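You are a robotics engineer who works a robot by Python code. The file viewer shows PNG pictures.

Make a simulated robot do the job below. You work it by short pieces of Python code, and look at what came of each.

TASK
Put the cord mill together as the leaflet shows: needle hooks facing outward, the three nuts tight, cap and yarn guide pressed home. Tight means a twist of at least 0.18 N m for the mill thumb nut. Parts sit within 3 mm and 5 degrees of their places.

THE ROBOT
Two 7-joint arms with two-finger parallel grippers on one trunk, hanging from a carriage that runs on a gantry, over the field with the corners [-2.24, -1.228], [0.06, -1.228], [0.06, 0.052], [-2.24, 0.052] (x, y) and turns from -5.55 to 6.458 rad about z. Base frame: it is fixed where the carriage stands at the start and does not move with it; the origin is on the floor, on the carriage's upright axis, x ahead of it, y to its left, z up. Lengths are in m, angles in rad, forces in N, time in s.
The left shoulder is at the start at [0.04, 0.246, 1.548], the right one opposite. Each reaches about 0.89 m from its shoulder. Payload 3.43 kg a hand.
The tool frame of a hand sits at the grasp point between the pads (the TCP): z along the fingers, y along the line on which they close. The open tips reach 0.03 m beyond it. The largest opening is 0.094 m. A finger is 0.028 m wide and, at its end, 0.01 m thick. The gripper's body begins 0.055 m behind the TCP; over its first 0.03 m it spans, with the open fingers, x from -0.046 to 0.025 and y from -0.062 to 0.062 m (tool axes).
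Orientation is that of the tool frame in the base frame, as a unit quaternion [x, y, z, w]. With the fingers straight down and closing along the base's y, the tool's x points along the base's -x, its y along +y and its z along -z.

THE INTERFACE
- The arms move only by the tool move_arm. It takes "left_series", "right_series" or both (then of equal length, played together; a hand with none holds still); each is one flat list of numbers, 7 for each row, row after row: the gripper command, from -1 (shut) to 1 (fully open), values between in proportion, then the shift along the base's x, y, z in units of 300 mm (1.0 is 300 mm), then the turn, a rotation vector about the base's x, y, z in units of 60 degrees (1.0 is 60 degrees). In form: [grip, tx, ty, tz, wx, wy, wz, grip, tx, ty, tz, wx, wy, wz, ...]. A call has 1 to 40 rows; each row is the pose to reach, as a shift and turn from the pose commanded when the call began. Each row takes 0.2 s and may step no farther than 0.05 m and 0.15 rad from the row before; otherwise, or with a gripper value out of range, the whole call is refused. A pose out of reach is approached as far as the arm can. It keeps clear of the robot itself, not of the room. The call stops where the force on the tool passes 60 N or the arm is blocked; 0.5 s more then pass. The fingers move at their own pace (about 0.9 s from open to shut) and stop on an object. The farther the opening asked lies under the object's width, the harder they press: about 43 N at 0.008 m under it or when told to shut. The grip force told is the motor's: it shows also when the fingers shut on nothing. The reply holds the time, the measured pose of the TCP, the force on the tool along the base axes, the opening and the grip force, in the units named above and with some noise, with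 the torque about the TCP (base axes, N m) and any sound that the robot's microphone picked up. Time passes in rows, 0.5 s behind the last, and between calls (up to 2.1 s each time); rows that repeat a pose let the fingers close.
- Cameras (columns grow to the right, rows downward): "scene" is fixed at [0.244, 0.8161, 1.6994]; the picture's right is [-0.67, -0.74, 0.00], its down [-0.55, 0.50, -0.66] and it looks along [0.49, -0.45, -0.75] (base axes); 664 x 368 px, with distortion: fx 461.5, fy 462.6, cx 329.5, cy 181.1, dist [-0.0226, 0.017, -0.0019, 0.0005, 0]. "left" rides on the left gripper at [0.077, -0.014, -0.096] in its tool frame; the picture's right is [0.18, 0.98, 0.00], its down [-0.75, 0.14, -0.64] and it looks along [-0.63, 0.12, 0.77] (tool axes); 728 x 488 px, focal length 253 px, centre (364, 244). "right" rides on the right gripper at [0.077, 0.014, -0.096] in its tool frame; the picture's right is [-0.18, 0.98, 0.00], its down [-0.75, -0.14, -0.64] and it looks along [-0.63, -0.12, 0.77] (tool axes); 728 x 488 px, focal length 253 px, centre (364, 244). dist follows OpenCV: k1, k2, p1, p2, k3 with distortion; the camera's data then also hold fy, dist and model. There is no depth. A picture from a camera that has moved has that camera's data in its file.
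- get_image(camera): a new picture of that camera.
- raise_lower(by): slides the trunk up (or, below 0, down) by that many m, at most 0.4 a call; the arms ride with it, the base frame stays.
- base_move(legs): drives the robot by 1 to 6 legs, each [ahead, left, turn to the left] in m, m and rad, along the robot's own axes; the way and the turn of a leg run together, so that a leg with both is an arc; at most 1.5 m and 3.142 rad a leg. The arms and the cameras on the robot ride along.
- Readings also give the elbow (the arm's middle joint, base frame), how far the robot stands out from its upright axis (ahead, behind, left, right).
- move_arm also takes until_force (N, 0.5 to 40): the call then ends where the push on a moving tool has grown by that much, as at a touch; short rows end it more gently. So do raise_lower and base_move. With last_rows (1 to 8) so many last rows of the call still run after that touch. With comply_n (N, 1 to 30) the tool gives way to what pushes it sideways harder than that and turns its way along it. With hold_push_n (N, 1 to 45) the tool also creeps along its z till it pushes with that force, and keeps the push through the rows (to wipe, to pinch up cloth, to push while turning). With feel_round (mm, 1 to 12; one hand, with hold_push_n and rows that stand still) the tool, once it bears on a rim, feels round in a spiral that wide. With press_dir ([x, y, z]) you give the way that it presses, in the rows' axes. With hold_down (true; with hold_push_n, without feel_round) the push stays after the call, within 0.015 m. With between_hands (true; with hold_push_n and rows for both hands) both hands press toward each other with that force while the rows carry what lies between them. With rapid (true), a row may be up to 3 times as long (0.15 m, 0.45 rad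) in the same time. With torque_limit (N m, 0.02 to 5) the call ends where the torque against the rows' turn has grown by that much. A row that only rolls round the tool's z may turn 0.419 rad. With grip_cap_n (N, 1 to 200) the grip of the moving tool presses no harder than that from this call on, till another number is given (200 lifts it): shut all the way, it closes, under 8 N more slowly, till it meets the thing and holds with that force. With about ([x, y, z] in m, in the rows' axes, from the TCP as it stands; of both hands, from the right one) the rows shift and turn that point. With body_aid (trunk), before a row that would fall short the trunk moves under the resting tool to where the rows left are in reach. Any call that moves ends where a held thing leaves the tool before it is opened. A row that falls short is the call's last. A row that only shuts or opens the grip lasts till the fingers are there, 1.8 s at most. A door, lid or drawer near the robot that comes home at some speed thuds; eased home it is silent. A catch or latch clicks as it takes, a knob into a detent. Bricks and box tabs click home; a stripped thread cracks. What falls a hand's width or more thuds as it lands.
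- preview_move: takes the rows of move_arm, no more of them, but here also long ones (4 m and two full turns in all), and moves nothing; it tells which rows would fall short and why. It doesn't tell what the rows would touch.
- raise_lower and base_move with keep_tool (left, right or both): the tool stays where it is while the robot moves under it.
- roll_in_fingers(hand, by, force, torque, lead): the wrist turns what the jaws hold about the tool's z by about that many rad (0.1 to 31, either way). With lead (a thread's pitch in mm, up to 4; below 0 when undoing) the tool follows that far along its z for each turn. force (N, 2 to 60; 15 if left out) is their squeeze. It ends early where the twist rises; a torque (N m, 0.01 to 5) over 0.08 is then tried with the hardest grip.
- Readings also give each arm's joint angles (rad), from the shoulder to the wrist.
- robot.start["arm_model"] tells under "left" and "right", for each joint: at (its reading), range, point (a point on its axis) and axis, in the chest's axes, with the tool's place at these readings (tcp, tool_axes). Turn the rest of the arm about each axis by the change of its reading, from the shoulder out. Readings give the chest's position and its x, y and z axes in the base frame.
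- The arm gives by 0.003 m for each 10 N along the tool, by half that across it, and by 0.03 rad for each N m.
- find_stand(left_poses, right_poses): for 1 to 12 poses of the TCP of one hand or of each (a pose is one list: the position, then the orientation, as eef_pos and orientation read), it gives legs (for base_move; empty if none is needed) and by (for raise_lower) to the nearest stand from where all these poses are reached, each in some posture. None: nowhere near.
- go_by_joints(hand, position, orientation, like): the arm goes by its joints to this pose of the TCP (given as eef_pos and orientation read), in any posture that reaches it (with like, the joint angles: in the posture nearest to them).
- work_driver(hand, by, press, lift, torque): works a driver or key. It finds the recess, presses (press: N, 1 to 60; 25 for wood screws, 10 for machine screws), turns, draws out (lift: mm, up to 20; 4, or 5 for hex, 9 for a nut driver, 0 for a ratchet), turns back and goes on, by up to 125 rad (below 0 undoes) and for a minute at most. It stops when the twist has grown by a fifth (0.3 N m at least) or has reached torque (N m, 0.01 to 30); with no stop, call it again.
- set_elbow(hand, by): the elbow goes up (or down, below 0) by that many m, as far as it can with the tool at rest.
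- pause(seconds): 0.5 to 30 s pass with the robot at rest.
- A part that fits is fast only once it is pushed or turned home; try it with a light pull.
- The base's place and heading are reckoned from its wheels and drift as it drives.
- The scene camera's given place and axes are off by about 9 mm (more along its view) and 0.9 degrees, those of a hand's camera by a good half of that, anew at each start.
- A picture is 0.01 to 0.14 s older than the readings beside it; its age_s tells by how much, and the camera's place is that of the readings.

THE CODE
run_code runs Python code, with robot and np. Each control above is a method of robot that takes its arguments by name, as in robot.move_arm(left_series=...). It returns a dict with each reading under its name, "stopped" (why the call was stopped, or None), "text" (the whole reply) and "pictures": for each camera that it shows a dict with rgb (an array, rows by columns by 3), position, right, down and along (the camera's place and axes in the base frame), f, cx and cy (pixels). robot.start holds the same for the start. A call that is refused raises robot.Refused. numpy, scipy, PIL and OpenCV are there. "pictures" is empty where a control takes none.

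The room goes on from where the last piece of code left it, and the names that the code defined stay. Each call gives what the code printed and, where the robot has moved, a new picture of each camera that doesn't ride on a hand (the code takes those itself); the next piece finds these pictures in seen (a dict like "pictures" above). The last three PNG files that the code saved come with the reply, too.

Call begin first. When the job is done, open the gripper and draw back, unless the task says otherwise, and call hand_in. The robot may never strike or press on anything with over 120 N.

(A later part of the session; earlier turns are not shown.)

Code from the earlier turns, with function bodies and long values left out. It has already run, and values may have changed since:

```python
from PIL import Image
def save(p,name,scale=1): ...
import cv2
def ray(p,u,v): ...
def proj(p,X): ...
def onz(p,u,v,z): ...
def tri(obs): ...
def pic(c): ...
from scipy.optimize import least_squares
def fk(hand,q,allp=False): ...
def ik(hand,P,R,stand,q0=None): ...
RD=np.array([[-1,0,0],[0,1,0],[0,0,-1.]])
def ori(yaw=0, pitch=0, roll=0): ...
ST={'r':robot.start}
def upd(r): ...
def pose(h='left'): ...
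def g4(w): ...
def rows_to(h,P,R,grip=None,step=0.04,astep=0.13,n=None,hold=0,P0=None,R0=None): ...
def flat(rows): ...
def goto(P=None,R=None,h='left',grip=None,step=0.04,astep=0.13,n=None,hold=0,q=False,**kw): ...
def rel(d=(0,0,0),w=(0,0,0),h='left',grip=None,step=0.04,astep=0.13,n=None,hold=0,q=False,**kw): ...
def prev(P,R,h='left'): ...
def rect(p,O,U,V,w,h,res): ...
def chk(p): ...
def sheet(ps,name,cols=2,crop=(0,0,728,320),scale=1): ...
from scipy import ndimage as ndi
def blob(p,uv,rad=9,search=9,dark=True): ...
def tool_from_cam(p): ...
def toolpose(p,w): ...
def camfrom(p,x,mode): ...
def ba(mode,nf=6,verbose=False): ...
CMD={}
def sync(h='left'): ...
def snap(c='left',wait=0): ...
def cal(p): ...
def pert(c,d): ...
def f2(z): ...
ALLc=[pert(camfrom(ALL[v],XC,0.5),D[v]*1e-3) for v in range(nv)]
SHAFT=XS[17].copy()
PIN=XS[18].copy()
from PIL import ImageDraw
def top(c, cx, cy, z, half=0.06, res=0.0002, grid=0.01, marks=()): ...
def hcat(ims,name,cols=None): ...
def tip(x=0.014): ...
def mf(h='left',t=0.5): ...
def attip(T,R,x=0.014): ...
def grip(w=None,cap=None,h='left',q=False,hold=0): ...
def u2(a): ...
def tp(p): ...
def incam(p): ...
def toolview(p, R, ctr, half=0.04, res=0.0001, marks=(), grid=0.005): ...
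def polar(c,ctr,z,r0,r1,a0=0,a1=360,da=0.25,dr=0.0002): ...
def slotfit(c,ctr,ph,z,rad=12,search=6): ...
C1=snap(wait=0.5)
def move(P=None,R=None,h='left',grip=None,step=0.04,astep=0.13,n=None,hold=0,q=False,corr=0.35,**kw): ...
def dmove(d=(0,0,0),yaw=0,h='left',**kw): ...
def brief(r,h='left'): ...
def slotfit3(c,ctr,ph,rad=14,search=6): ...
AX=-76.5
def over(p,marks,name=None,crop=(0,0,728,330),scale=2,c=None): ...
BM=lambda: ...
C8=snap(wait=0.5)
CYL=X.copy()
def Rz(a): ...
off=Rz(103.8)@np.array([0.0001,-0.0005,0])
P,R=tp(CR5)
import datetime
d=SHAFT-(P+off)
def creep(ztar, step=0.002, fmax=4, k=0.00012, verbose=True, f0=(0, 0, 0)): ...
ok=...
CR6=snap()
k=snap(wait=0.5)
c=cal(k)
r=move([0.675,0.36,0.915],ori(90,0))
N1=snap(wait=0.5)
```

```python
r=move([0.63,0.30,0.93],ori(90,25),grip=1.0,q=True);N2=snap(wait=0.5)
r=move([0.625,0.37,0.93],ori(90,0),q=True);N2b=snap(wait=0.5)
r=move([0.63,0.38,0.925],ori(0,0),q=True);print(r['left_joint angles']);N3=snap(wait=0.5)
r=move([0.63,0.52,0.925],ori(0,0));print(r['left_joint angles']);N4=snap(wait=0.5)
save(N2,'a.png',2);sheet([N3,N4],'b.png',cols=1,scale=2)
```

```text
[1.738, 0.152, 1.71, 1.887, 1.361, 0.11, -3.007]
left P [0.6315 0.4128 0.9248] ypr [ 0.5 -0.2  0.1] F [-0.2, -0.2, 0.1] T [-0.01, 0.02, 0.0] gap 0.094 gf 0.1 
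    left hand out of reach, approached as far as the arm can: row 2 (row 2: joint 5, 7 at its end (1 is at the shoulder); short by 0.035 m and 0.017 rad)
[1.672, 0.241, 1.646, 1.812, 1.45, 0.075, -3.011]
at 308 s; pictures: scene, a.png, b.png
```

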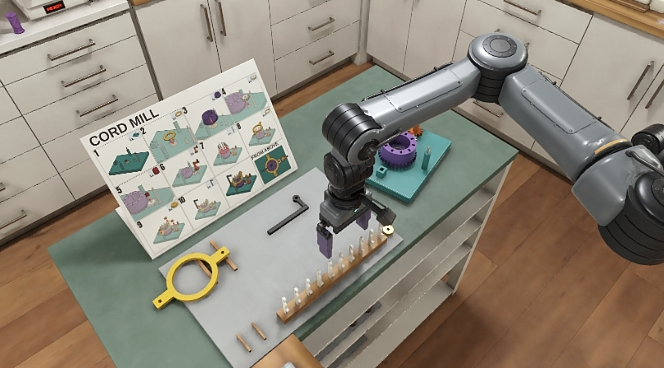

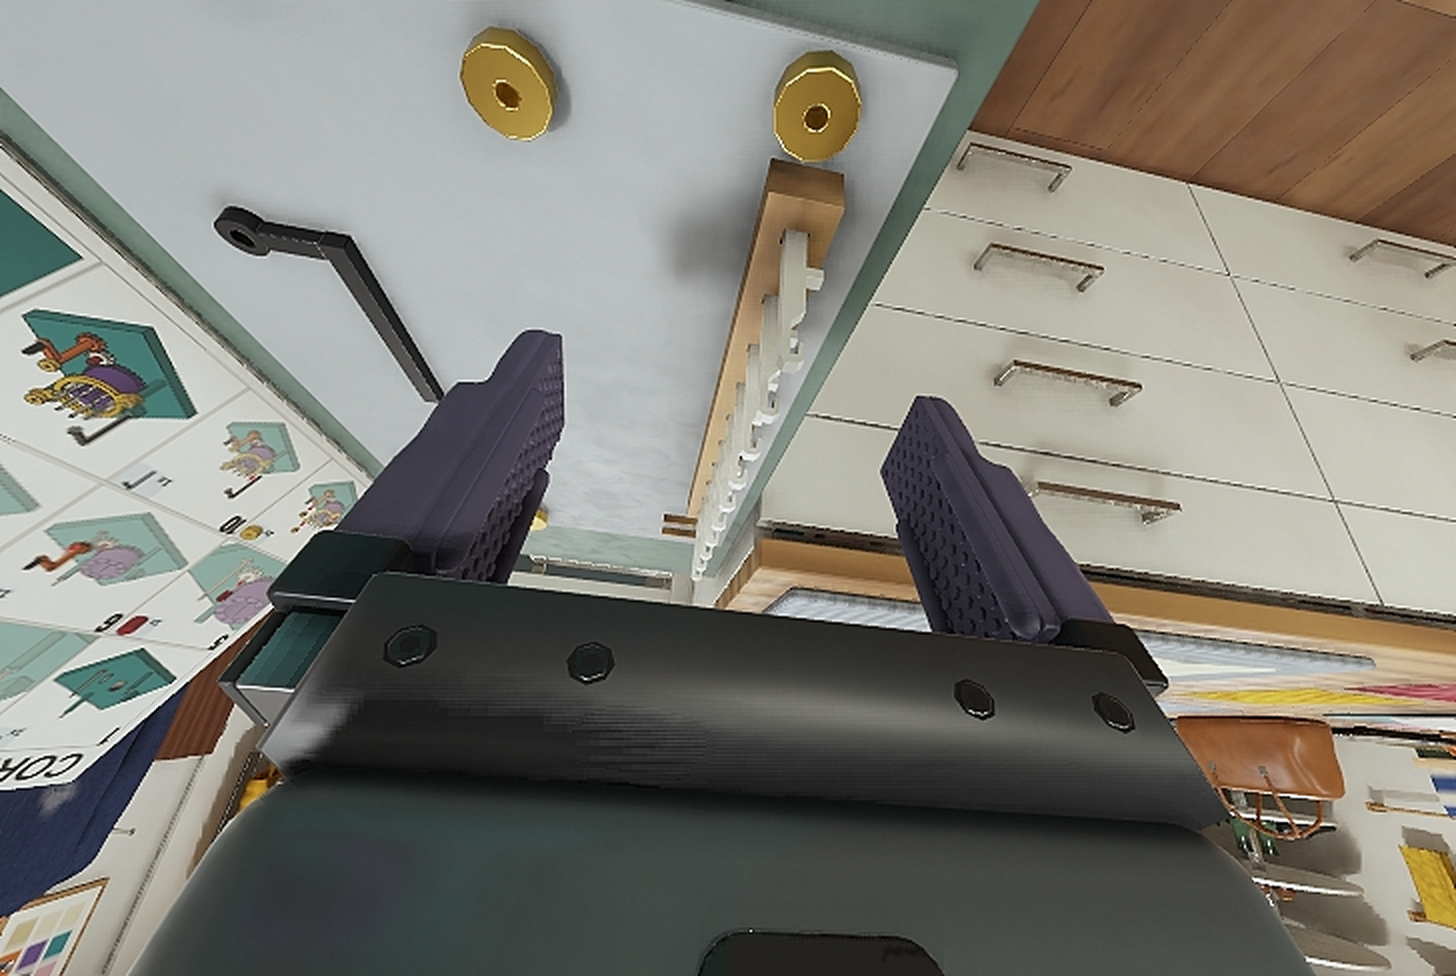

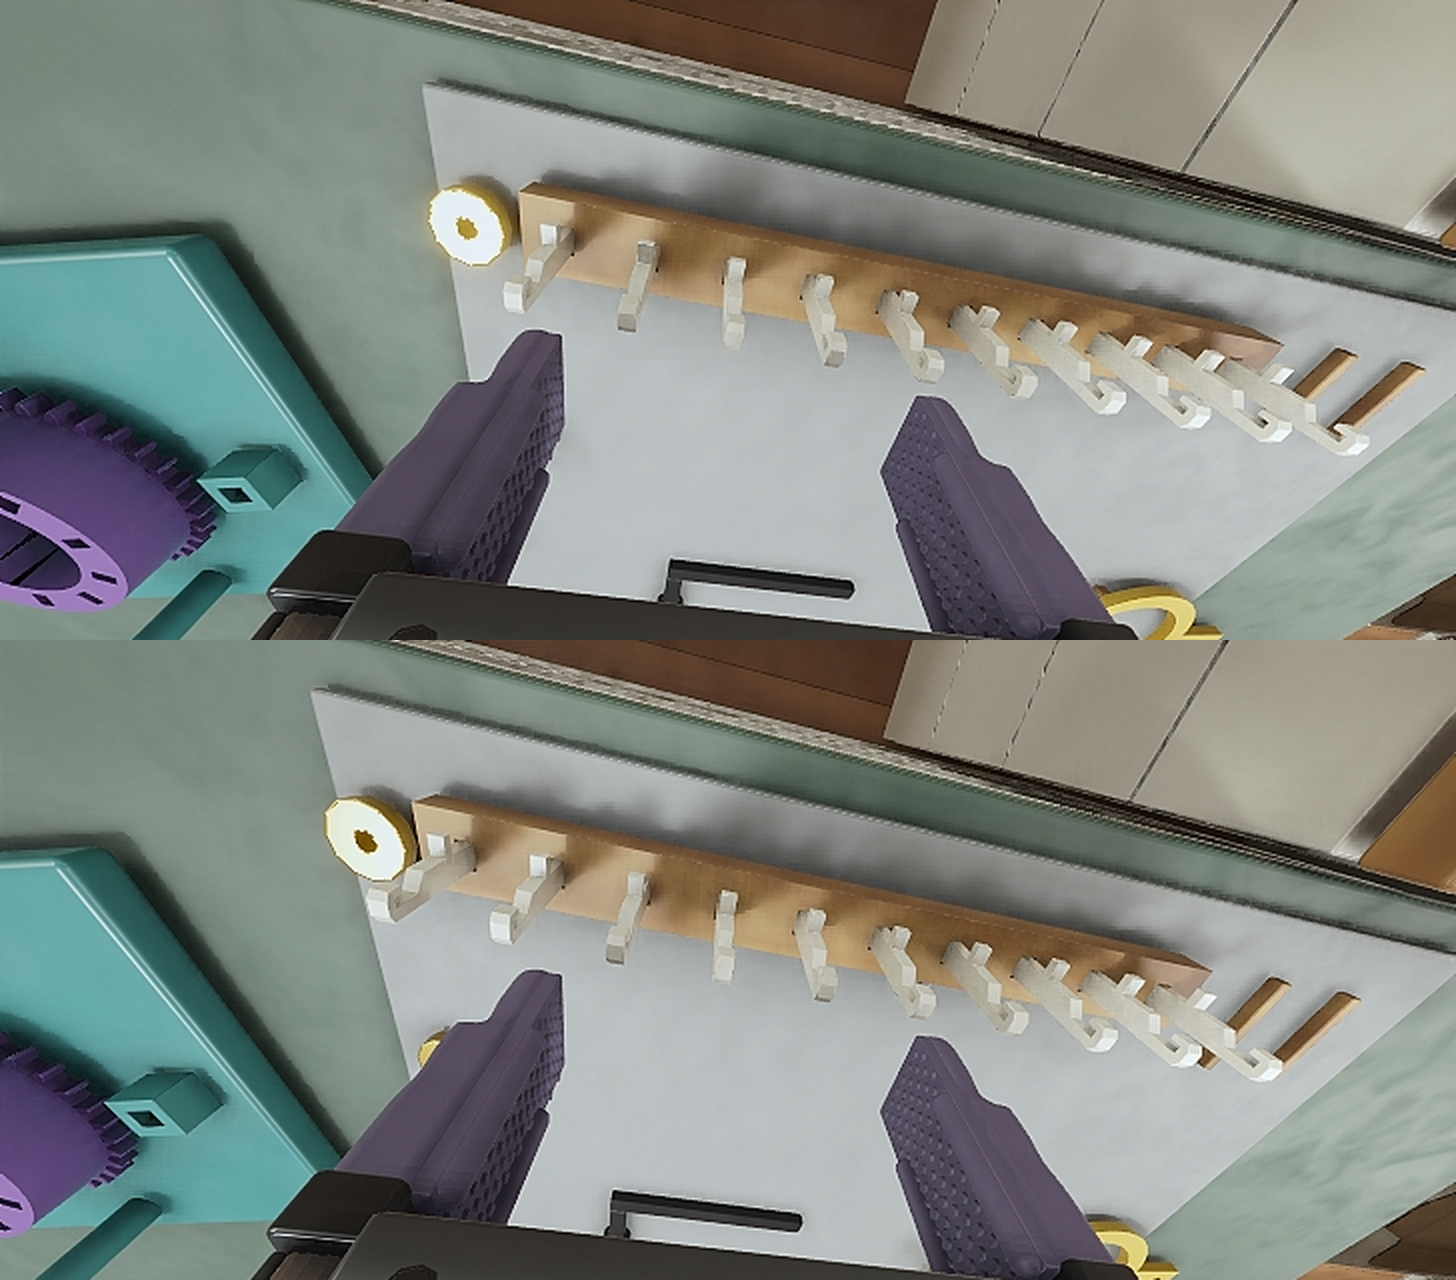

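```python
c1,c2,c3,c4=cal(N1),cal(N2),cal(N3),cal(N4)
print('rack top corner +x,-y',tri([(c1,921/2,172/2),(c2,767/2,189/2)]))
print('rack top corner -x,-y',tri([(c1,999/2,190/2),(c2,846/2,206/2),(c3,520/2,190/2),(c4,413/2,801/2-320)]))
print('rack top corner -x,+y',tri([(c3,1283/2,344/2),(c4,1212/2,970/2-320),(ALLc[5],590,341-320)]))
print('n0 top',tri([(c1,1019/2,295/2),(c2,790/2,365/2),(c3,513/2,300/2),(c4,379/2,907/2-320)]))
print('n1 top',tri([(c1,958/2,398/2),(c3,626/2,318/2),(c4,501/2,930/2-320)]))
print('n9 top',tri([(c3,1359/2,444/2),(c4,1268/2,1070/2-320)]))
def side(c,y,x0=0.612,z0=0.85,half=0.04,res=0.0001):
    a=rect(c,[x0-half/2,y,z0+half],[1,0,0],[0,0,-1],half,2*half,res);im=Image.fromarray(a);d=ImageDraw.Draw(im)
    for z in np.arange(np.ceil((z0-half)/.005)*.005,z0+half,0.005):
        v=(z0+half-z)/res;d.text((2,v-5),'%.0f'%(z*1000),fill=(255,0,0))
        for x in np.arange(np.ceil((x0-half/2)/.005)*.005,x0+half/2,0.005):
            u=(x-x0+half/2)/res;d.line([(u-2,v),(u+2,v)],fill=(255,0,0));d.line([(u,v-2),(u,v+2)],fill=(255,0,0))
    for x in np.arange(np.ceil((x0-half/2)/.005)*.005,x0+half/2,0.005): d.text(((x-x0+half/2)/res-8,2),'%.0f'%(x*1000),fill=(255,0,0))
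    return im
```

```text
rack top corner +x,-y (array([0.6279, 0.3017, 0.8247]), [0.0002, 0.0002])
rack top corner -x,-y (array([0.6017, 0.3019, 0.8251]), [0.0001, 0.0008, 0.0007, 0.0008])
rack top corner -x,+y (array([0.6026, 0.6027, 0.8251]), [0.0005, 0.0001, 0.0005])
n0 top (array([0.6145, 0.3164, 0.8828]), [0.0008, 0.0007, 0.0006, 0.0006])
n1 top (array([0.6147, 0.3466, 0.8827]), [0.0003, 0.0005, 0.0005])
n9 top (array([0.6103, 0.5729, 0.8919]), [0.0006, 0.0006])
at 308 s; pictures: none, as the robot has not moved
```

```python
hcat([side(c2,0.3143,0.6135,0.855),side(c1,0.3143,0.6135,0.855),side(cal(N2b),0.3143,0.6135,0.855),side(cal(C1),0.4343,0.6135,0.855)],'a.png')
r=move([0.63,0.40,0.945],ori(90,0),q=True)
r=move([0.615,0.35,0.935],ori(180,0));print(r['left_joint angles']);N5=snap(wait=0.5)
r=move([0.615,0.55,0.935],ori(180,0));print(r['left_joint angles']);N6=snap(wait=0.5)
def strip(c,z,y0,y1,x=0.615,hx=0.02,res=0.00012):
    a=rect(c,[x+hx,y1,z],[0,-1,0],[-1,0,0],y1-y0,2*hx,res);im=Image.fromarray(a);d=ImageDraw.Draw(im)
    for y in np.arange(np.ceil(y0/.005)*.005,y1,0.005):
        u=(y1-y)/res
        if round(y*1000)%10==0: d.text((u-8,2),'%.0f'%(y*1000),fill=(255,0,0))
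        for xx in np.arange(np.ceil((x-hx)/.005)*.005,x+hx,0.005):
            v=(x+hx-xx)/res;d.line([(u-1,v),(u+1,v)],fill=(255,0,0));d.line([(u,v-1),(u,v+1)],fill=(255,0,0))
    for xx in np.arange(np.ceil((x-hx)/.005)*.005,x+hx,0.005): d.text((2,(x+hx-xx)/res-5),'%.0f'%(xx*1000),fill=(255,0,0))
    return im
hcat([strip(cal(N5),0.825,0.295,0.455),strip(cal(N6),0.825,0.45,0.61),strip(cal(N5),0.883,0.295,0.455),strip(cal(N6),0.883,0.45,0.61)],'b.png',1)
```

```text
left P [0.6147 0.3518 0.9358] ypr [-179.9   -0.1    0.2] F [0.4, -0.4, 1.0] T [-0.01, 0.0, 0.01] gap 0.094 gf 0.0 
[2.196, 0.173, 2.014, 2.051, 0.815, 0.312, -0.028]
left P [0.6142 0.5505 0.9368] ypr [-180.    -0.1    0.1] F [-0.2, 0.2, 1.1] T [0.01, 0.0, 0.02] gap 0.094 gf 0.1 
[2.227, 0.653, 1.773, 1.653, 0.901, 0.454, -0.239]
at 316 s; pictures: scene, a.png, b.png
```

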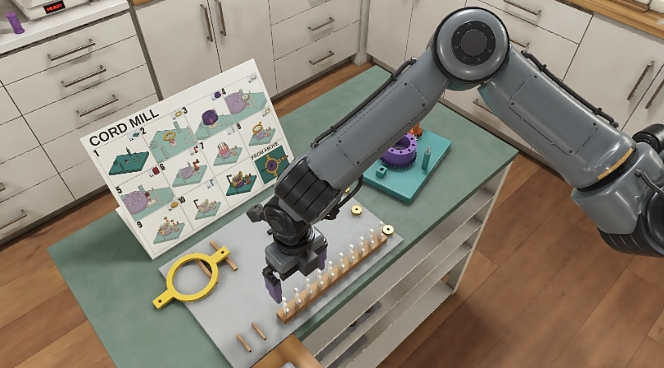

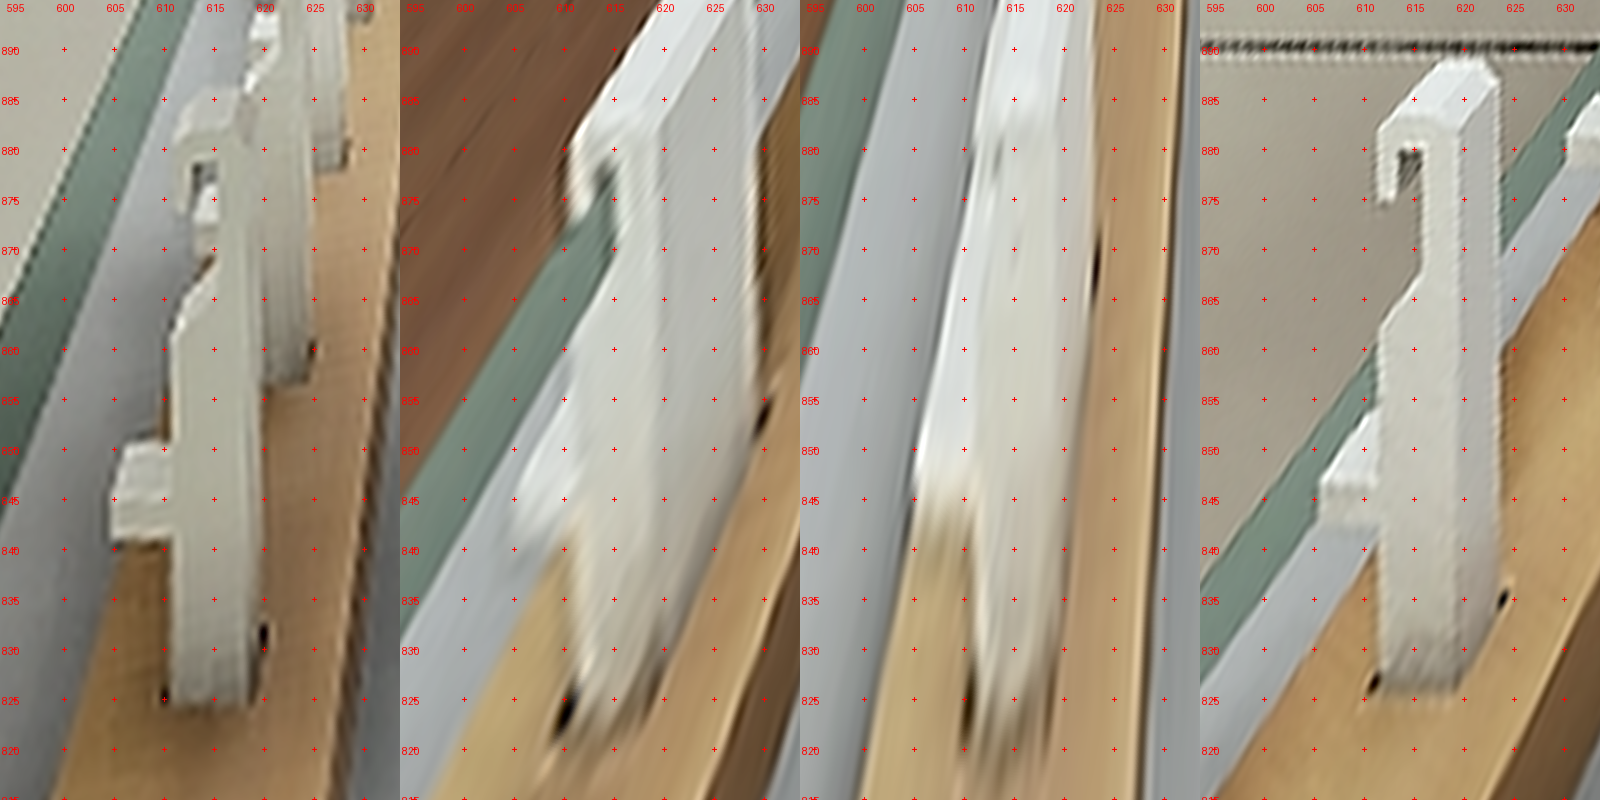

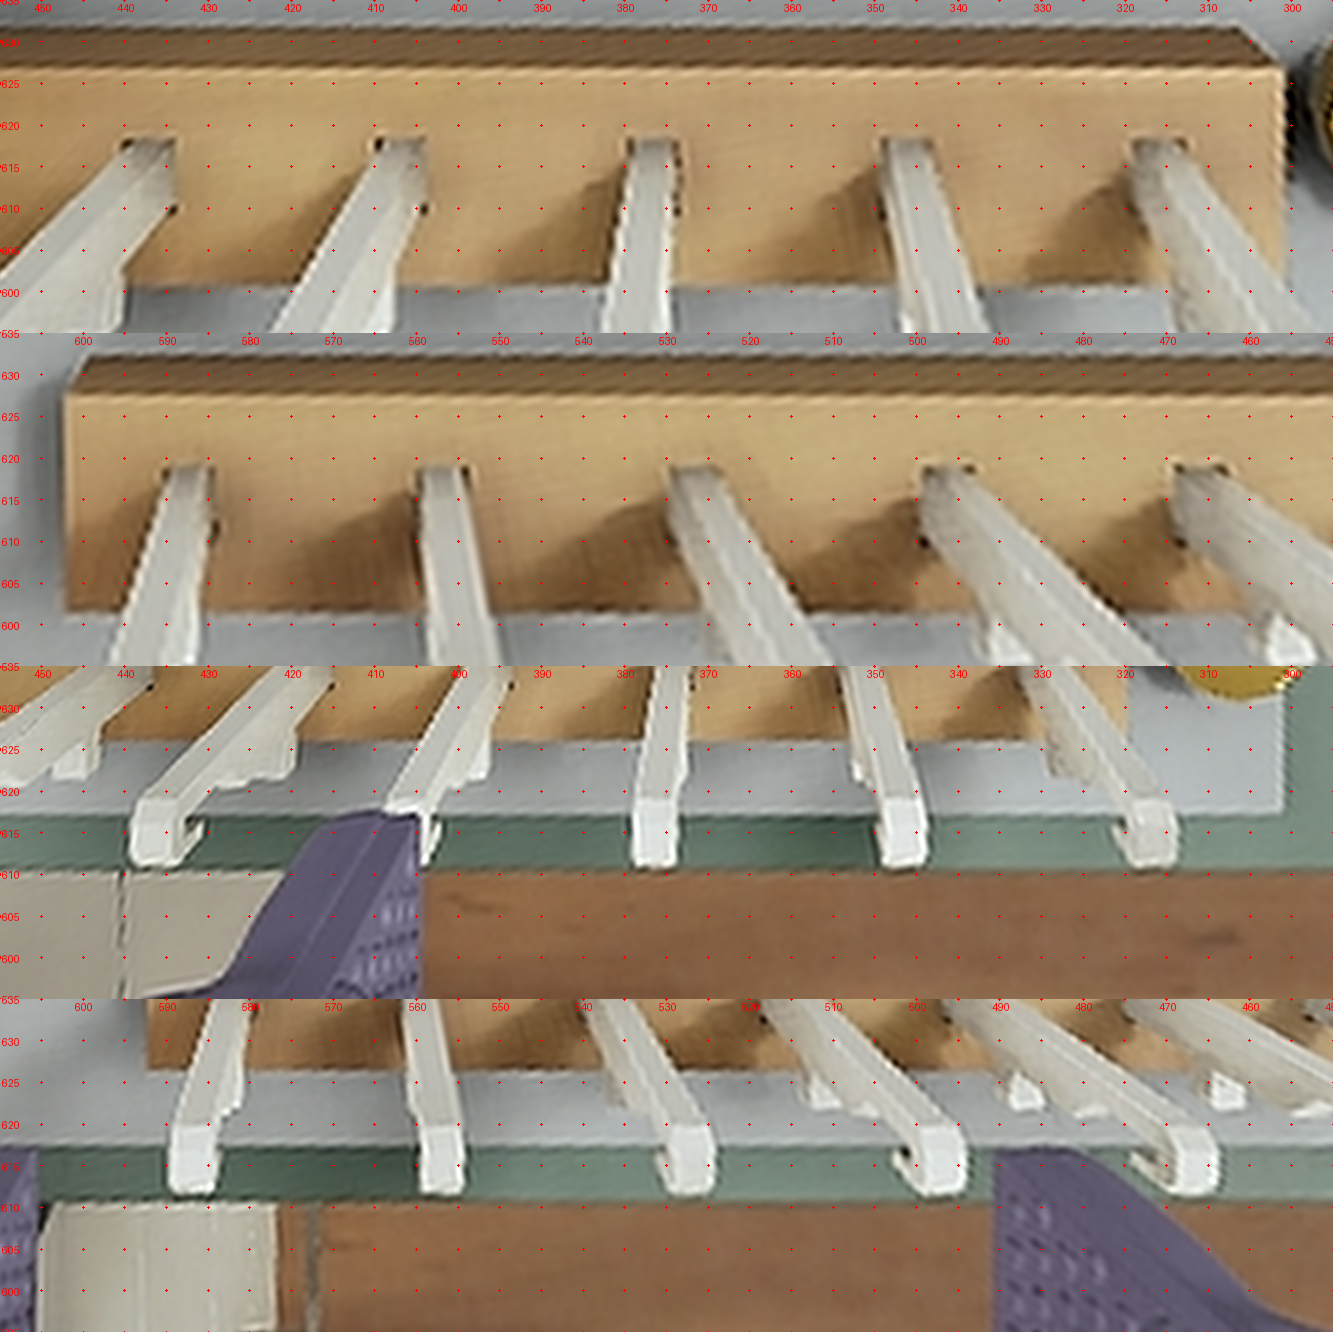

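```python
def NP(k): return np.array([0.6147+0.00005*k,0.3166+0.03005*k,0.8825])
def patch(c,O,a,xr,yr,res=0.0001):
    # rows: along direction a (xr), cols: along a+90 (yr)
    xs=np.arange(xr[0],xr[1],res);ys=np.arange(yr[0],yr[1],res)
    X=np.array(O)+xs[:,None,None]*u2(a)+ys[None,:,None]*u2(a+90)
    uv=proj(c,X).astype(np.float32)
    return cv2.remap(c['rgb'],uv[...,0],uv[...,1],cv2.INTER_CUBIC).astype(float),xs,ys
def edge(prof,t,lo,hi,sign):
    g=ndi.gaussian_filter1d(prof,2,order=1)*sign;m=(t>=lo)&(t<=hi)
    i=np.nonzero(m)[0][np.argmax(g[m])];w=np.clip(g[max(0,i-6):i+7]-0.5*g[i],0,None)
    return float((w*t[max(0,i-6):i+7]).sum()/w.sum()),float(g[i])
def needle_top(p,k):
    c=cal(p);O=NP(k);A,xs,ys=patch(c,O,180,(-0.012,0.012),(-0.008,0.008));g=A.min(-1)
    y1,s1=edge(g[(xs>-0.001)&(xs<0.002)].mean(0),ys,0.0003,0.005,-1)
    x1,s2=edge(g[:,(ys>y1-0.004)&(ys<y1-0.001)].mean(1),xs,0.001,0.007,-1)
    y0,s0=edge(g[(xs>x1-0.003)&(xs<x1-0.001)].mean(0),ys,y1-0.007,y1-0.003,1)
    X=O+(x1-0.004)*u2(180)+(y1-0.0025)*u2(270)
    im=Image.fromarray(A.clip(0,255).astype(np.uint8)).resize((320,480));d=ImageDraw.Draw(im)
    f=lambda x,y:((y-ys[0])*2e4,(x-xs[0])*2e4)
    d.line([f(x1,y1),f(x1,y1-.005),f(x1-.008,y1-.005),f(x1-.008,y1),f(x1,y1)],fill=(255,0,0))
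    return X,(round(s1,1),round(s2,1),round((y1-y0)*1000,2)),im
o=ori(180,0);YC=-0.0004
def hover_needle(k):
    T=NP(k)-o@np.array([0,YC,0])
    move([T[0],T[1],0.95],o,grip=g4(0.016),q=True)
    move([T[0],T[1],0.92],o,q=True,step=0.015)
    p=snap(wait=0.5);X,qual,im=needle_top(p,k);P,R=tp(p)
    d=X-R@np.array([0,YC,0])-P;print('needle',k,X,qual,'d',d[:2]*1000,'z',P[2])
    return p,X,d,P,im
p,X,d,P,im=hover_needle(0);im.save('a.png');save(p,'left.png',2)
```

```text
needle 0 [0.6157 0.3171 0.8825] (3.1, 8.9, 4.64) d [-0.0046  0.9834] z 0.9185958523799063
at 319 s; pictures: scene, a.png, left.png
```

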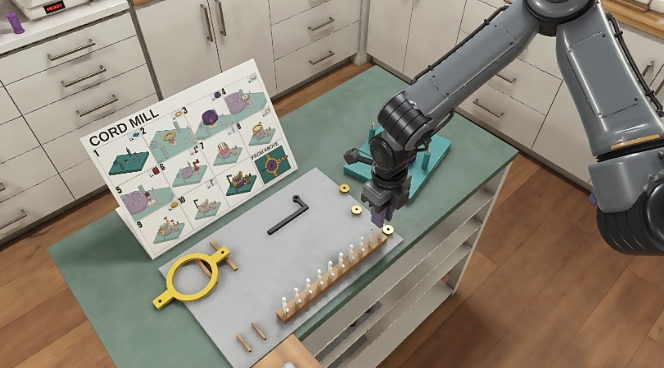

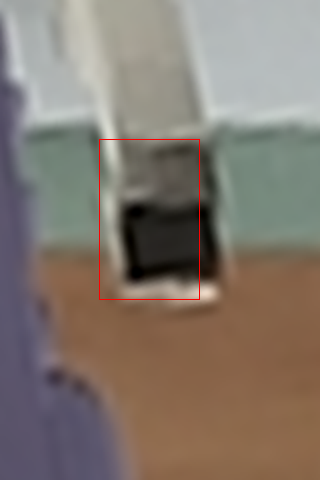

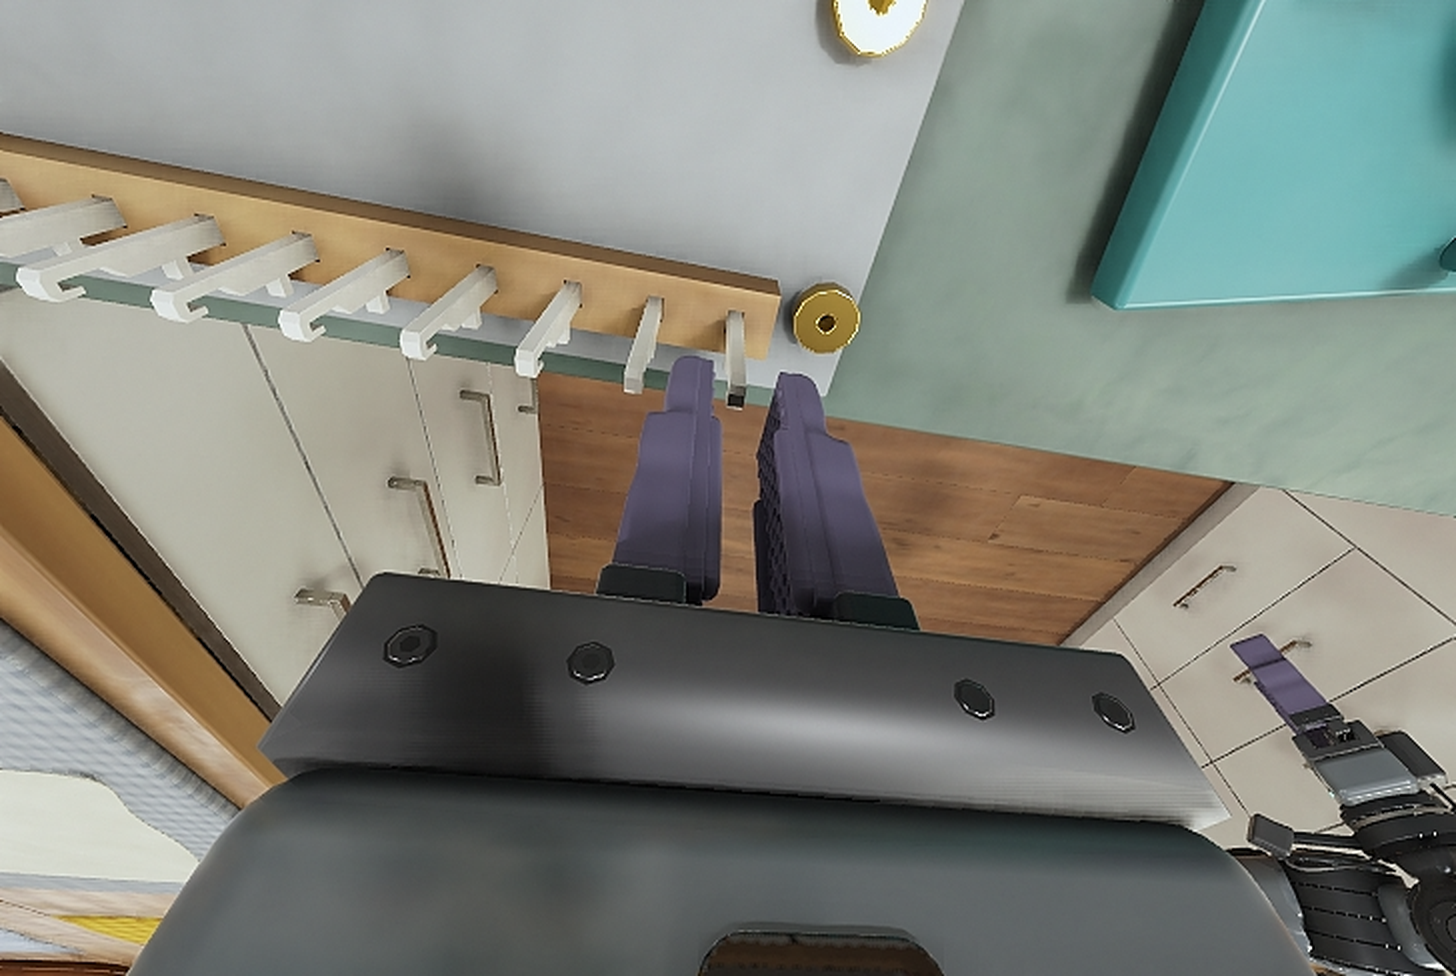

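```python
def vpatch(c,O,a,zr,yr,res=0.0001):
    zs=np.arange(zr[0],zr[1],res*2);ys=np.arange(yr[0],yr[1],res)
    X=np.array([O[0],O[1],0])+zs[:,None,None]*np.array([0,0,1.])+ys[None,:,None]*u2(a+90)
    uv=proj(c,X).astype(np.float32)
    return cv2.remap(c['rgb'],uv[...,0],uv[...,1],cv2.INTER_CUBIC).astype(float),zs,ys
def needle_top(p,k):
    c=cal(p);O=NP(k);A,zs,ys=vpatch(c,O+[0.004,0,0],180,(0.815,0.863),(-0.008,0.008))
    g=A[...,2]-A[...,0]*0.5;m=(zs>0.829)&(zs<0.85);pr=g[m].mean(0)
    y1,s1=edge(pr,ys,0.0,0.0055,-1);y0,s0=edge(pr,ys,y1-0.008,y1-0.004,1)
    X=O+(y1-0.0025)*u2(270)
    im=Image.fromarray(A[::-1].clip(0,255).astype(np.uint8)).resize((320,480));d=ImageDraw.Draw(im)
    for y in (y0,y1): d.line([((y-ys[0])*2e4,0),((y-ys[0])*2e4,480)],fill=(255,0,0))
    return X,(round(s1,1),round(s0,1),round((y1-y0)*1000,2)),im
X,qual,im=needle_top(p,0);P,R=tp(p);d=X-R@np.array([0,YC,0])-P;print(X,qual,d);im.save('a.png')
```

```text
[0.6147 0.3162 0.8825] (5.0, 7.3, 6.31) [-0.001   0.0001 -0.0361]
at 319 s; pictures: a.png
```

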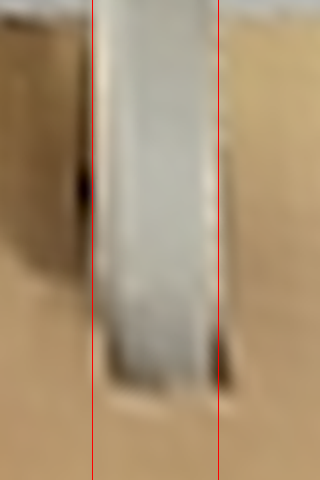

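```python
def take_needle(d,P):
    r=dmove([d[0],d[1],0.8985-P[2]],step=0.004,until_force=3,q=True)
    if r['stopped']: return None
    r=grip(None,cap=25,q=True);F=mf();p1=snap();print('gripped gap',ST['r']['left_finger_gap'],'F',F,'z',tp(p1)[0][2])
    if np.linalg.norm(F[:2])>1: dmove([F[0]*0.00013,F[1]*0.00013,0],q=True)
    r=dmove([0,0,0.02],step=0.003,until_force=5,q=True)
    if r['stopped']: return None
    r=dmove([0,0,0.015],q=True)
    return p1
p1=take_needle(d,P)
p2=snap(wait=0.5);over(p2,[],'a.png',crop=(300,110,440,230),scale=7)
ZG=tp(p1)[0][2]
```

```text
gripped gap 0.0045 F [0.16 0.16 0.34] z 0.8988156166187198
at 325 s; pictures: scene, a.png
```

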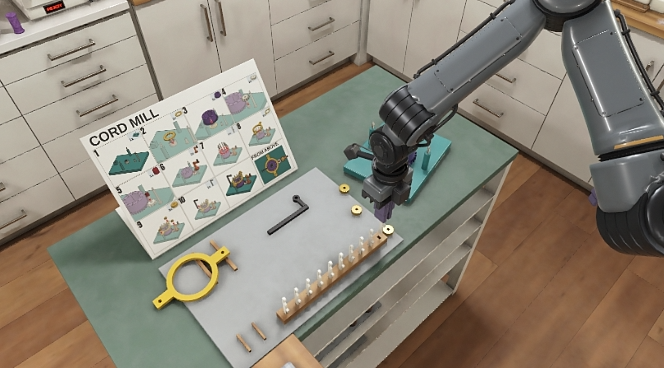

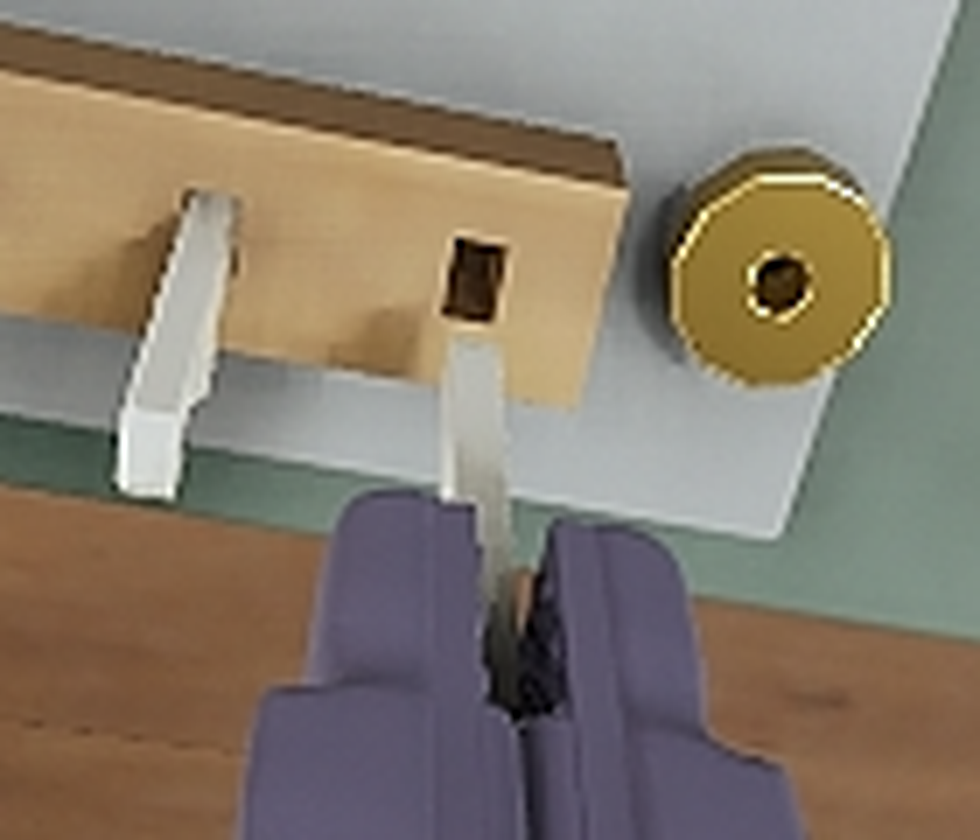

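```python
def toolcam(p,R=RD):
    q=incam(p)
    for k in ['position','right','down','along']: q[k]=R@q[k]
    return q
tc=toolcam(p2)
for z in (0.084,0.086,0.088,0.090): print(z,onz(tc,300+475/7-.5,110+339/7-.5,-z)*1000)
hcat([toolview(p1,RD,[0,0,0.825-ZG],half=0.015,res=0.00006),toolview(p2,RD,[0,0,-0.088],half=0.015,res=0.00006),toolview(p2,RD,[0,0,0.825-tp(p2)[0][2]],half=0.015,res=0.00006)],'a.png')
def slotpos(j): return np.array([CYL[0],CYL[1],0.8733])+0.037*u2(AX+36*j)
CYL=np.array([0.7647,0.0902,0.8733])
def to_slot(j,z=0.99):
    a=AX+36*j;o=ori(a,0);T=slotpos(j)-o@np.array([0,YC,0])
    P0=CMD['left'][0]
    move([P0[0],P0[1],1.015],None,q=True)
    y0=np.degrees(np.arctan2(-CMD['left'][1][1,0],-CMD['left'][1][0,0]))%360
    if abs(a-y0)>150: move((np.array([P0[0],P0[1],1.015])+np.array([T[0],T[1],1.015]))/2,ori((a+y0)/2,0),q=True)
    r=move([T[0],T[1],1.015],o,q=True)
    r=move([T[0],T[1],z],o,q=True,step=0.015);print('joints',r['left_joint angles'])
    return a,o,T
j=5
a,o,T=to_slot(j)
p3=snap(wait=0.5);print(slotfit3(cal(p3),CYL,AX,rad=9));over(p3,[],'b.png',crop=(280,60,460,220),scale=6)
```

```text
0.084 [ -4.4987  -1.002  -84.    ]
0.086 [ -3.7084  -0.8256 -86.    ]
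0.088 [ -2.918   -0.6492 -88.    ]
0.09 [ -2.1277  -0.4728 -90.    ]
joints [2.091, -0.084, 2.187, 1.482, 1.045, 0.567, -0.548]
(array([0.765 , 0.0903, 0.8738]), np.float64(-76.50548450115916), 10, np.float64(0.12478986989322038))
at 330 s; pictures: scene, a.png, b.png
```

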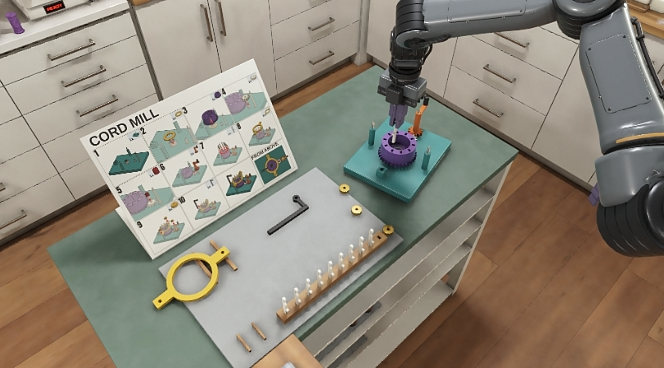

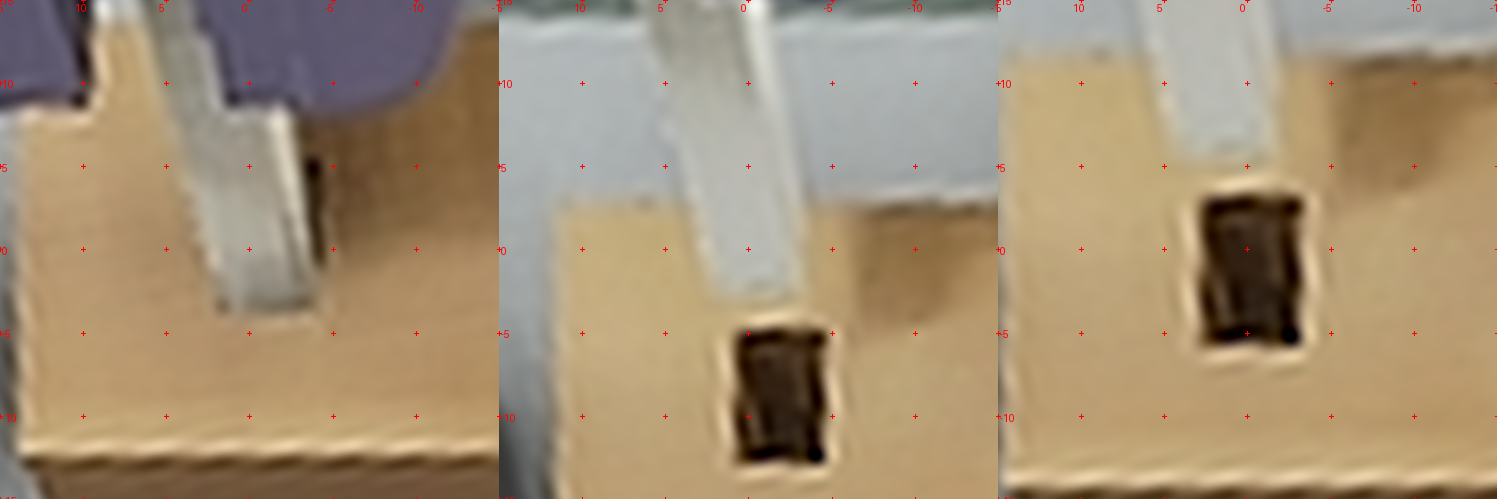

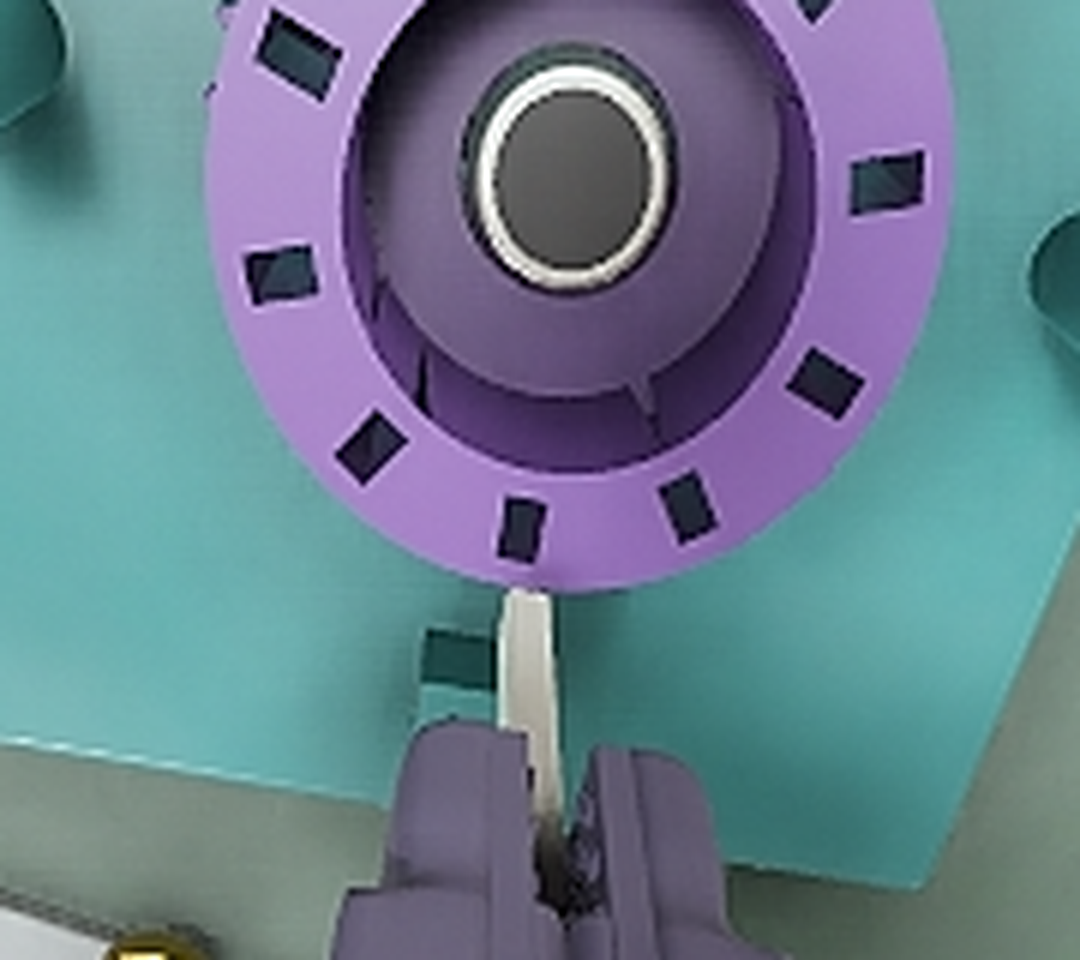

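```python
GEO=dict(ri=0.029,ro=0.045,hl=0.0046,hw=0.003)
def cyl_samples(free):
    S=[]  # (radial angle deg, r, t, nr, nt, kind): normal points from face to outside
    for a in np.arange(0,360,5.):
        S.append((a,GEO['ro'],0,1,0,0));S.append((a,GEO['ri'],0,-1,0,1))
    for j in free:
        a=36.*j
        for t in (-0.001,0.001):
            S.append((a,0.037-GEO['hl'],t,1,0,2));S.append((a,0.037+GEO['hl'],t,-1,0,2))
        for rr in (-0.003,-0.001,0.001,0.003):
            S.append((a,0.037+rr,GEO['hw'],0,-1,3));S.append((a,0.037+rr,-GEO['hw'],0,1,3))
    return np.array(S)
def cylfit(c,x0,free,filled=(),fingers=True,draw=None,geo=False):
    S=cyl_samples(free);x=np.array(x0,float);img=c['rgb'].astype(np.float32)
    def pts(x):
        a=np.radians(S[:,0]+x[3]);er=np.c_[np.cos(a),np.sin(a),0*a];et=np.c_[-np.sin(a),np.cos(a),0*a]
        return x[:3]+S[:,1:2]*er+S[:,2:3]*et, S[:,3:4]*er+S[:,4:5]*et
    mask=np.zeros(img.shape[:2],np.uint8)
    for j in filled:
        a=x[3]+36*j;q=[np.array(x[:3])+rr*u2(a)+t*u2(a+90)+[0,0,z] for rr in (0.032,0.043) for t in (-0.004,0.004) for z in (0,0.044)]
        cv2.fillConvexPoly(mask,cv2.convexHull(proj(c,np.array(q)).round().astype(np.int32)),1)
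        q=[np.array(x[:3])+rr*u2(a)+t*u2(a+90)+[0,0,z] for rr in (0.04,0.049) for t in (-0.004,0.004) for z in (0,0.005)]
        cv2.fillConvexPoly(mask,cv2.convexHull(proj(c,np.array(q)).round().astype(np.int32)),1)
    if fingers:
        cv2.fillConvexPoly(mask,np.array([[335,176],[410,184],[430,300],[300,300]]),1)
        mask[156:200,360:376]=1
    for it,rng in enumerate((0.003,0.0015,0.0012)):
        X,N=pts(x);ts=np.arange(-rng-0.001,rng+0.001,0.0001)
        uv=proj(c,X[:,None]+ts[None,:,None]*N[:,None]).astype(np.float32)
        A=cv2.remap(img,uv[...,0],uv[...,1],cv2.INTER_CUBIC)
        g=np.where((S[:,5]==0)[:,None],A[...,0]-A[...,1]*0.6,A.mean(-1))
        G=-ndi.gaussian_filter1d(g,2.5,order=1,axis=1,mode='nearest')[:,10:-10];tt=ts[10:-10]
        i=G.argmax(1);gm=G.max(1);w=np.clip(G-0.6*gm[:,None],0,None)*(np.abs(np.arange(len(tt))[None]-i[:,None])<8)
        t=(w*tt).sum(1)/(w.sum(1)+1e-9)
        u0=proj(c,X);ok=(gm>1.0)&(i>0)&(i<len(tt)-1)&(u0[:,1]>4)&(u0[:,1]<280)&(u0[:,0]>4)&(u0[:,0]<722)
        ok&=mask[u0[:,1].round().astype(int).clip(0,487),u0[:,0].round().astype(int).clip(0,727)]==0
        E=X+t[:,None]*N;dirs=E-c['position']
        def f(y):
            X2,N2=pts(y);E2=c['position']+dirs*((y[2]-c['position'][2])/dirs[:,2:3]);return (((E2-X2)*N2).sum(1))[ok]*1000
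        s=least_squares(f,x,loss='cauchy',f_scale=0.15,x_scale=[1e-3,1e-3,1e-3,1]);x=s.x
    if geo: print([np.median(s.fun[S[ok,5]==k]).round(2) for k in range(4)])
    return x,int(ok.sum()),round(float(np.median(np.abs(s.fun))),3)
def needle_tip(p,zt):
    c=toolcam(p);A,xs,ys=patch(c,[0,0,-zt],0,(-0.009,0.006),(-0.007,0.007))
    g=A[...,1]
    x1,s=edge(g[:,(ys>-0.0018)&(ys<0.0008)].mean(1),xs,-0.0075,0.001,1)
    m=(xs>x1+0.001)&(xs<x1+0.002);pr=g[m].mean(0)
    yl,s1=edge(pr,ys,0,0.005,-1);yr,s2=edge(pr,ys,-0.006,-0.001,1)
    return x1,yl,yr,(round(s,1),round(s1,1),round(s2,1))
XCYL=np.array([*CYL,AX]);FILLED=[]
for k in (C8,p3): print(cylfit(cal(k),XCYL,range(10),fingers=k is p3,geo=True),slotfit3(cal(k),CYL,AX,rad=10))
print(needle_tip(p3,0.086))
r=move([T[0],T[1],0.8733+0.086+0.006],o,q=True,step=0.008)
p4=snap(wait=0.5);print(cylfit(cal(p4),XCYL,range(10),geo=True),needle_tip(p4,0.086),tp(p4)[0]);over(p4,[],'b.png',crop=(320,110,420,200),scale=10)
```

```text
[np.float64(0.13), np.float64(0.04), np.float64(0.34), np.float64(0.18)]
(array([  0.7651,   0.0899,   0.8732, -76.5664]), 254, 0.188) (array([0.7649, 0.0899, 0.8735]), np.float64(-76.6132852027384), 10, np.float64(0.1272542768254965))
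[np.float64(0.08), np.float64(0.09), np.float64(0.26), np.float64(0.2)]
(array([  0.7649,   0.0904,   0.8734, -76.5729]), 260, 0.134) (array([0.765 , 0.0903, 0.8738]), np.float64(-76.50468193200578), 10, np.float64(0.126766602402256))
(-0.003570681411438427, 0.002527246080859962, -0.0033234327439739366, (11.5, 18.4, 15.0))
[np.float64(0.06), np.float64(0.06), np.float64(0.29), np.float64(0.2)]
(array([  0.7648,   0.09  ,   0.8732, -76.4907]), 251, 0.133) (-0.003769948693517077, 0.00239821958165693, -0.001955036054898933, (14.5, 8.9, 2.4)) [0.7564 0.1254 0.965 ]
at 332 s; pictures: scene, b.png
```

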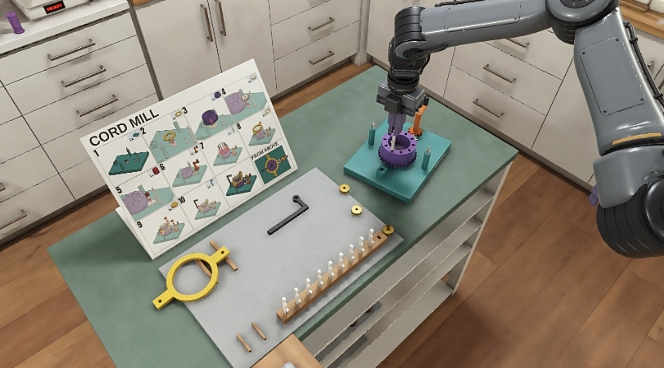

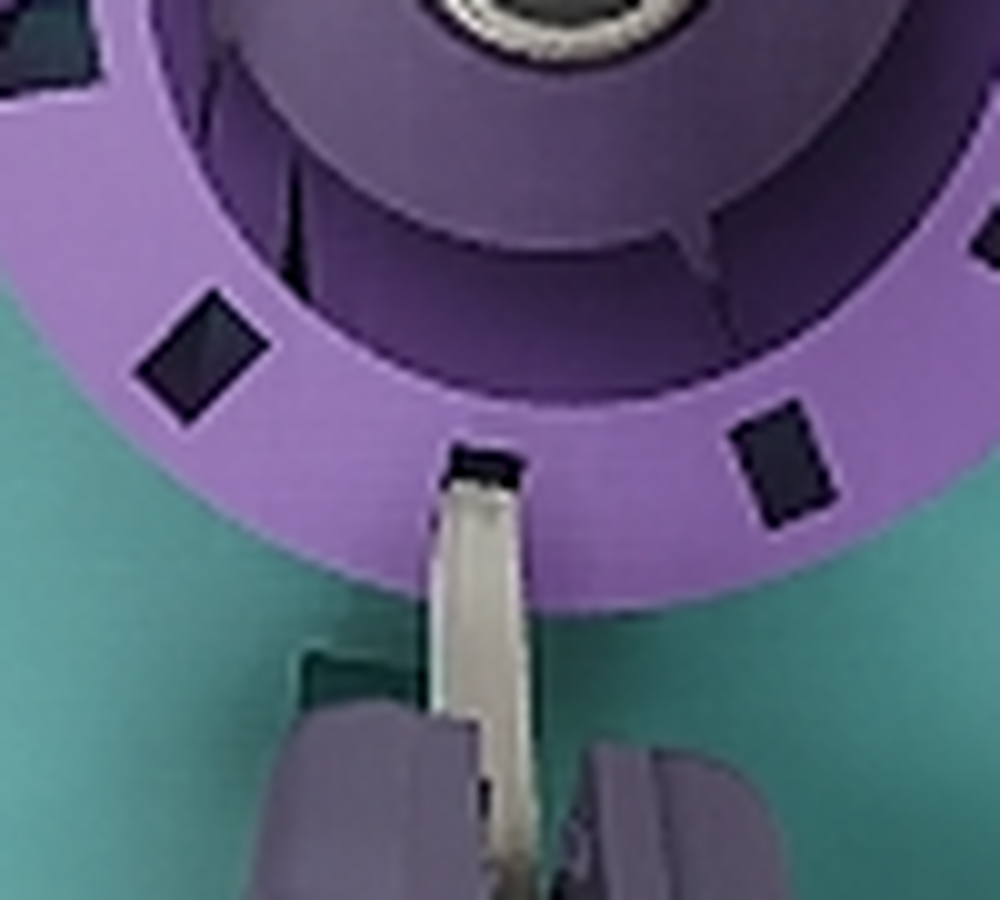

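```python
GEO.update(hl=0.0043,hw=0.0028)
BX=0.0002
def tip_from(p,zt):
    x1,yl,yr,qq=needle_tip(p,zt);print('  tip edges',np.array([x1,yl,yr])*1000,qq)
    return np.array([x1+BX+0.004,(yl-0.00033+yr)/2,-zt]),qq,(yl-yr)
def slot_err(j,TIP,wait=0.5):
    global XCYL
    p=snap(wait=wait);c=cal(p);P,R=tp(p)
    x,n,e=cylfit(c,XCYL,[i for i in range(10) if i not in FILLED],FILLED)
    tipw=P+R@(RD.T@TIP);a=x[3]+36*j;sl=x[:3]+0.037*u2(a)
    d=sl-tipw;yw=np.degrees(np.arctan2(-R[1,0],-R[0,0]));dy=(a-yw+180)%360-180
    print('  err rad %.2f tan %.2f h %.2f yaw %.2f'%(d@u2(a)*1000,d@u2(a+90)*1000,-d[2]*1000,dy),'fit',x,n,e)
    return d,dy,p,x,n,e
TIP,_,_=tip_from(p3,0.086);print(TIP)
d,dy,p,x,n,e=slot_err(j,TIP)
r=dmove([d[0],d[1],d[2]+0.002],q=True)
d,dy,p,x,n,e=slot_err(j,TIP)
r=dmove([d[0],d[1],0],q=True)
d,dy,p,x,n,e=slot_err(j,TIP)
over(p,[],'b.png',crop=(320,110,420,200),scale=10)
```

```text
tip edges [-3.5707  2.5272 -3.3234] (11.5, 18.4, 15.0)
[ 0.0006 -0.0006 -0.086 ]
  err rad -0.46 tan 0.49 h 5.79 yaw 0.03 fit [  0.7648   0.09     0.8733 -76.5294] 250 0.063
  err rad 0.12 tan -0.36 h 1.67 yaw 0.05 fit [  0.7646   0.0898   0.8725 -76.4823] 248 0.066
  err rad 0.09 tan 0.90 h 1.77 yaw 0.00 fit [  0.7647   0.0898   0.8736 -76.5617] 248 0.055
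at 335 s; pictures: scene, b.png
```

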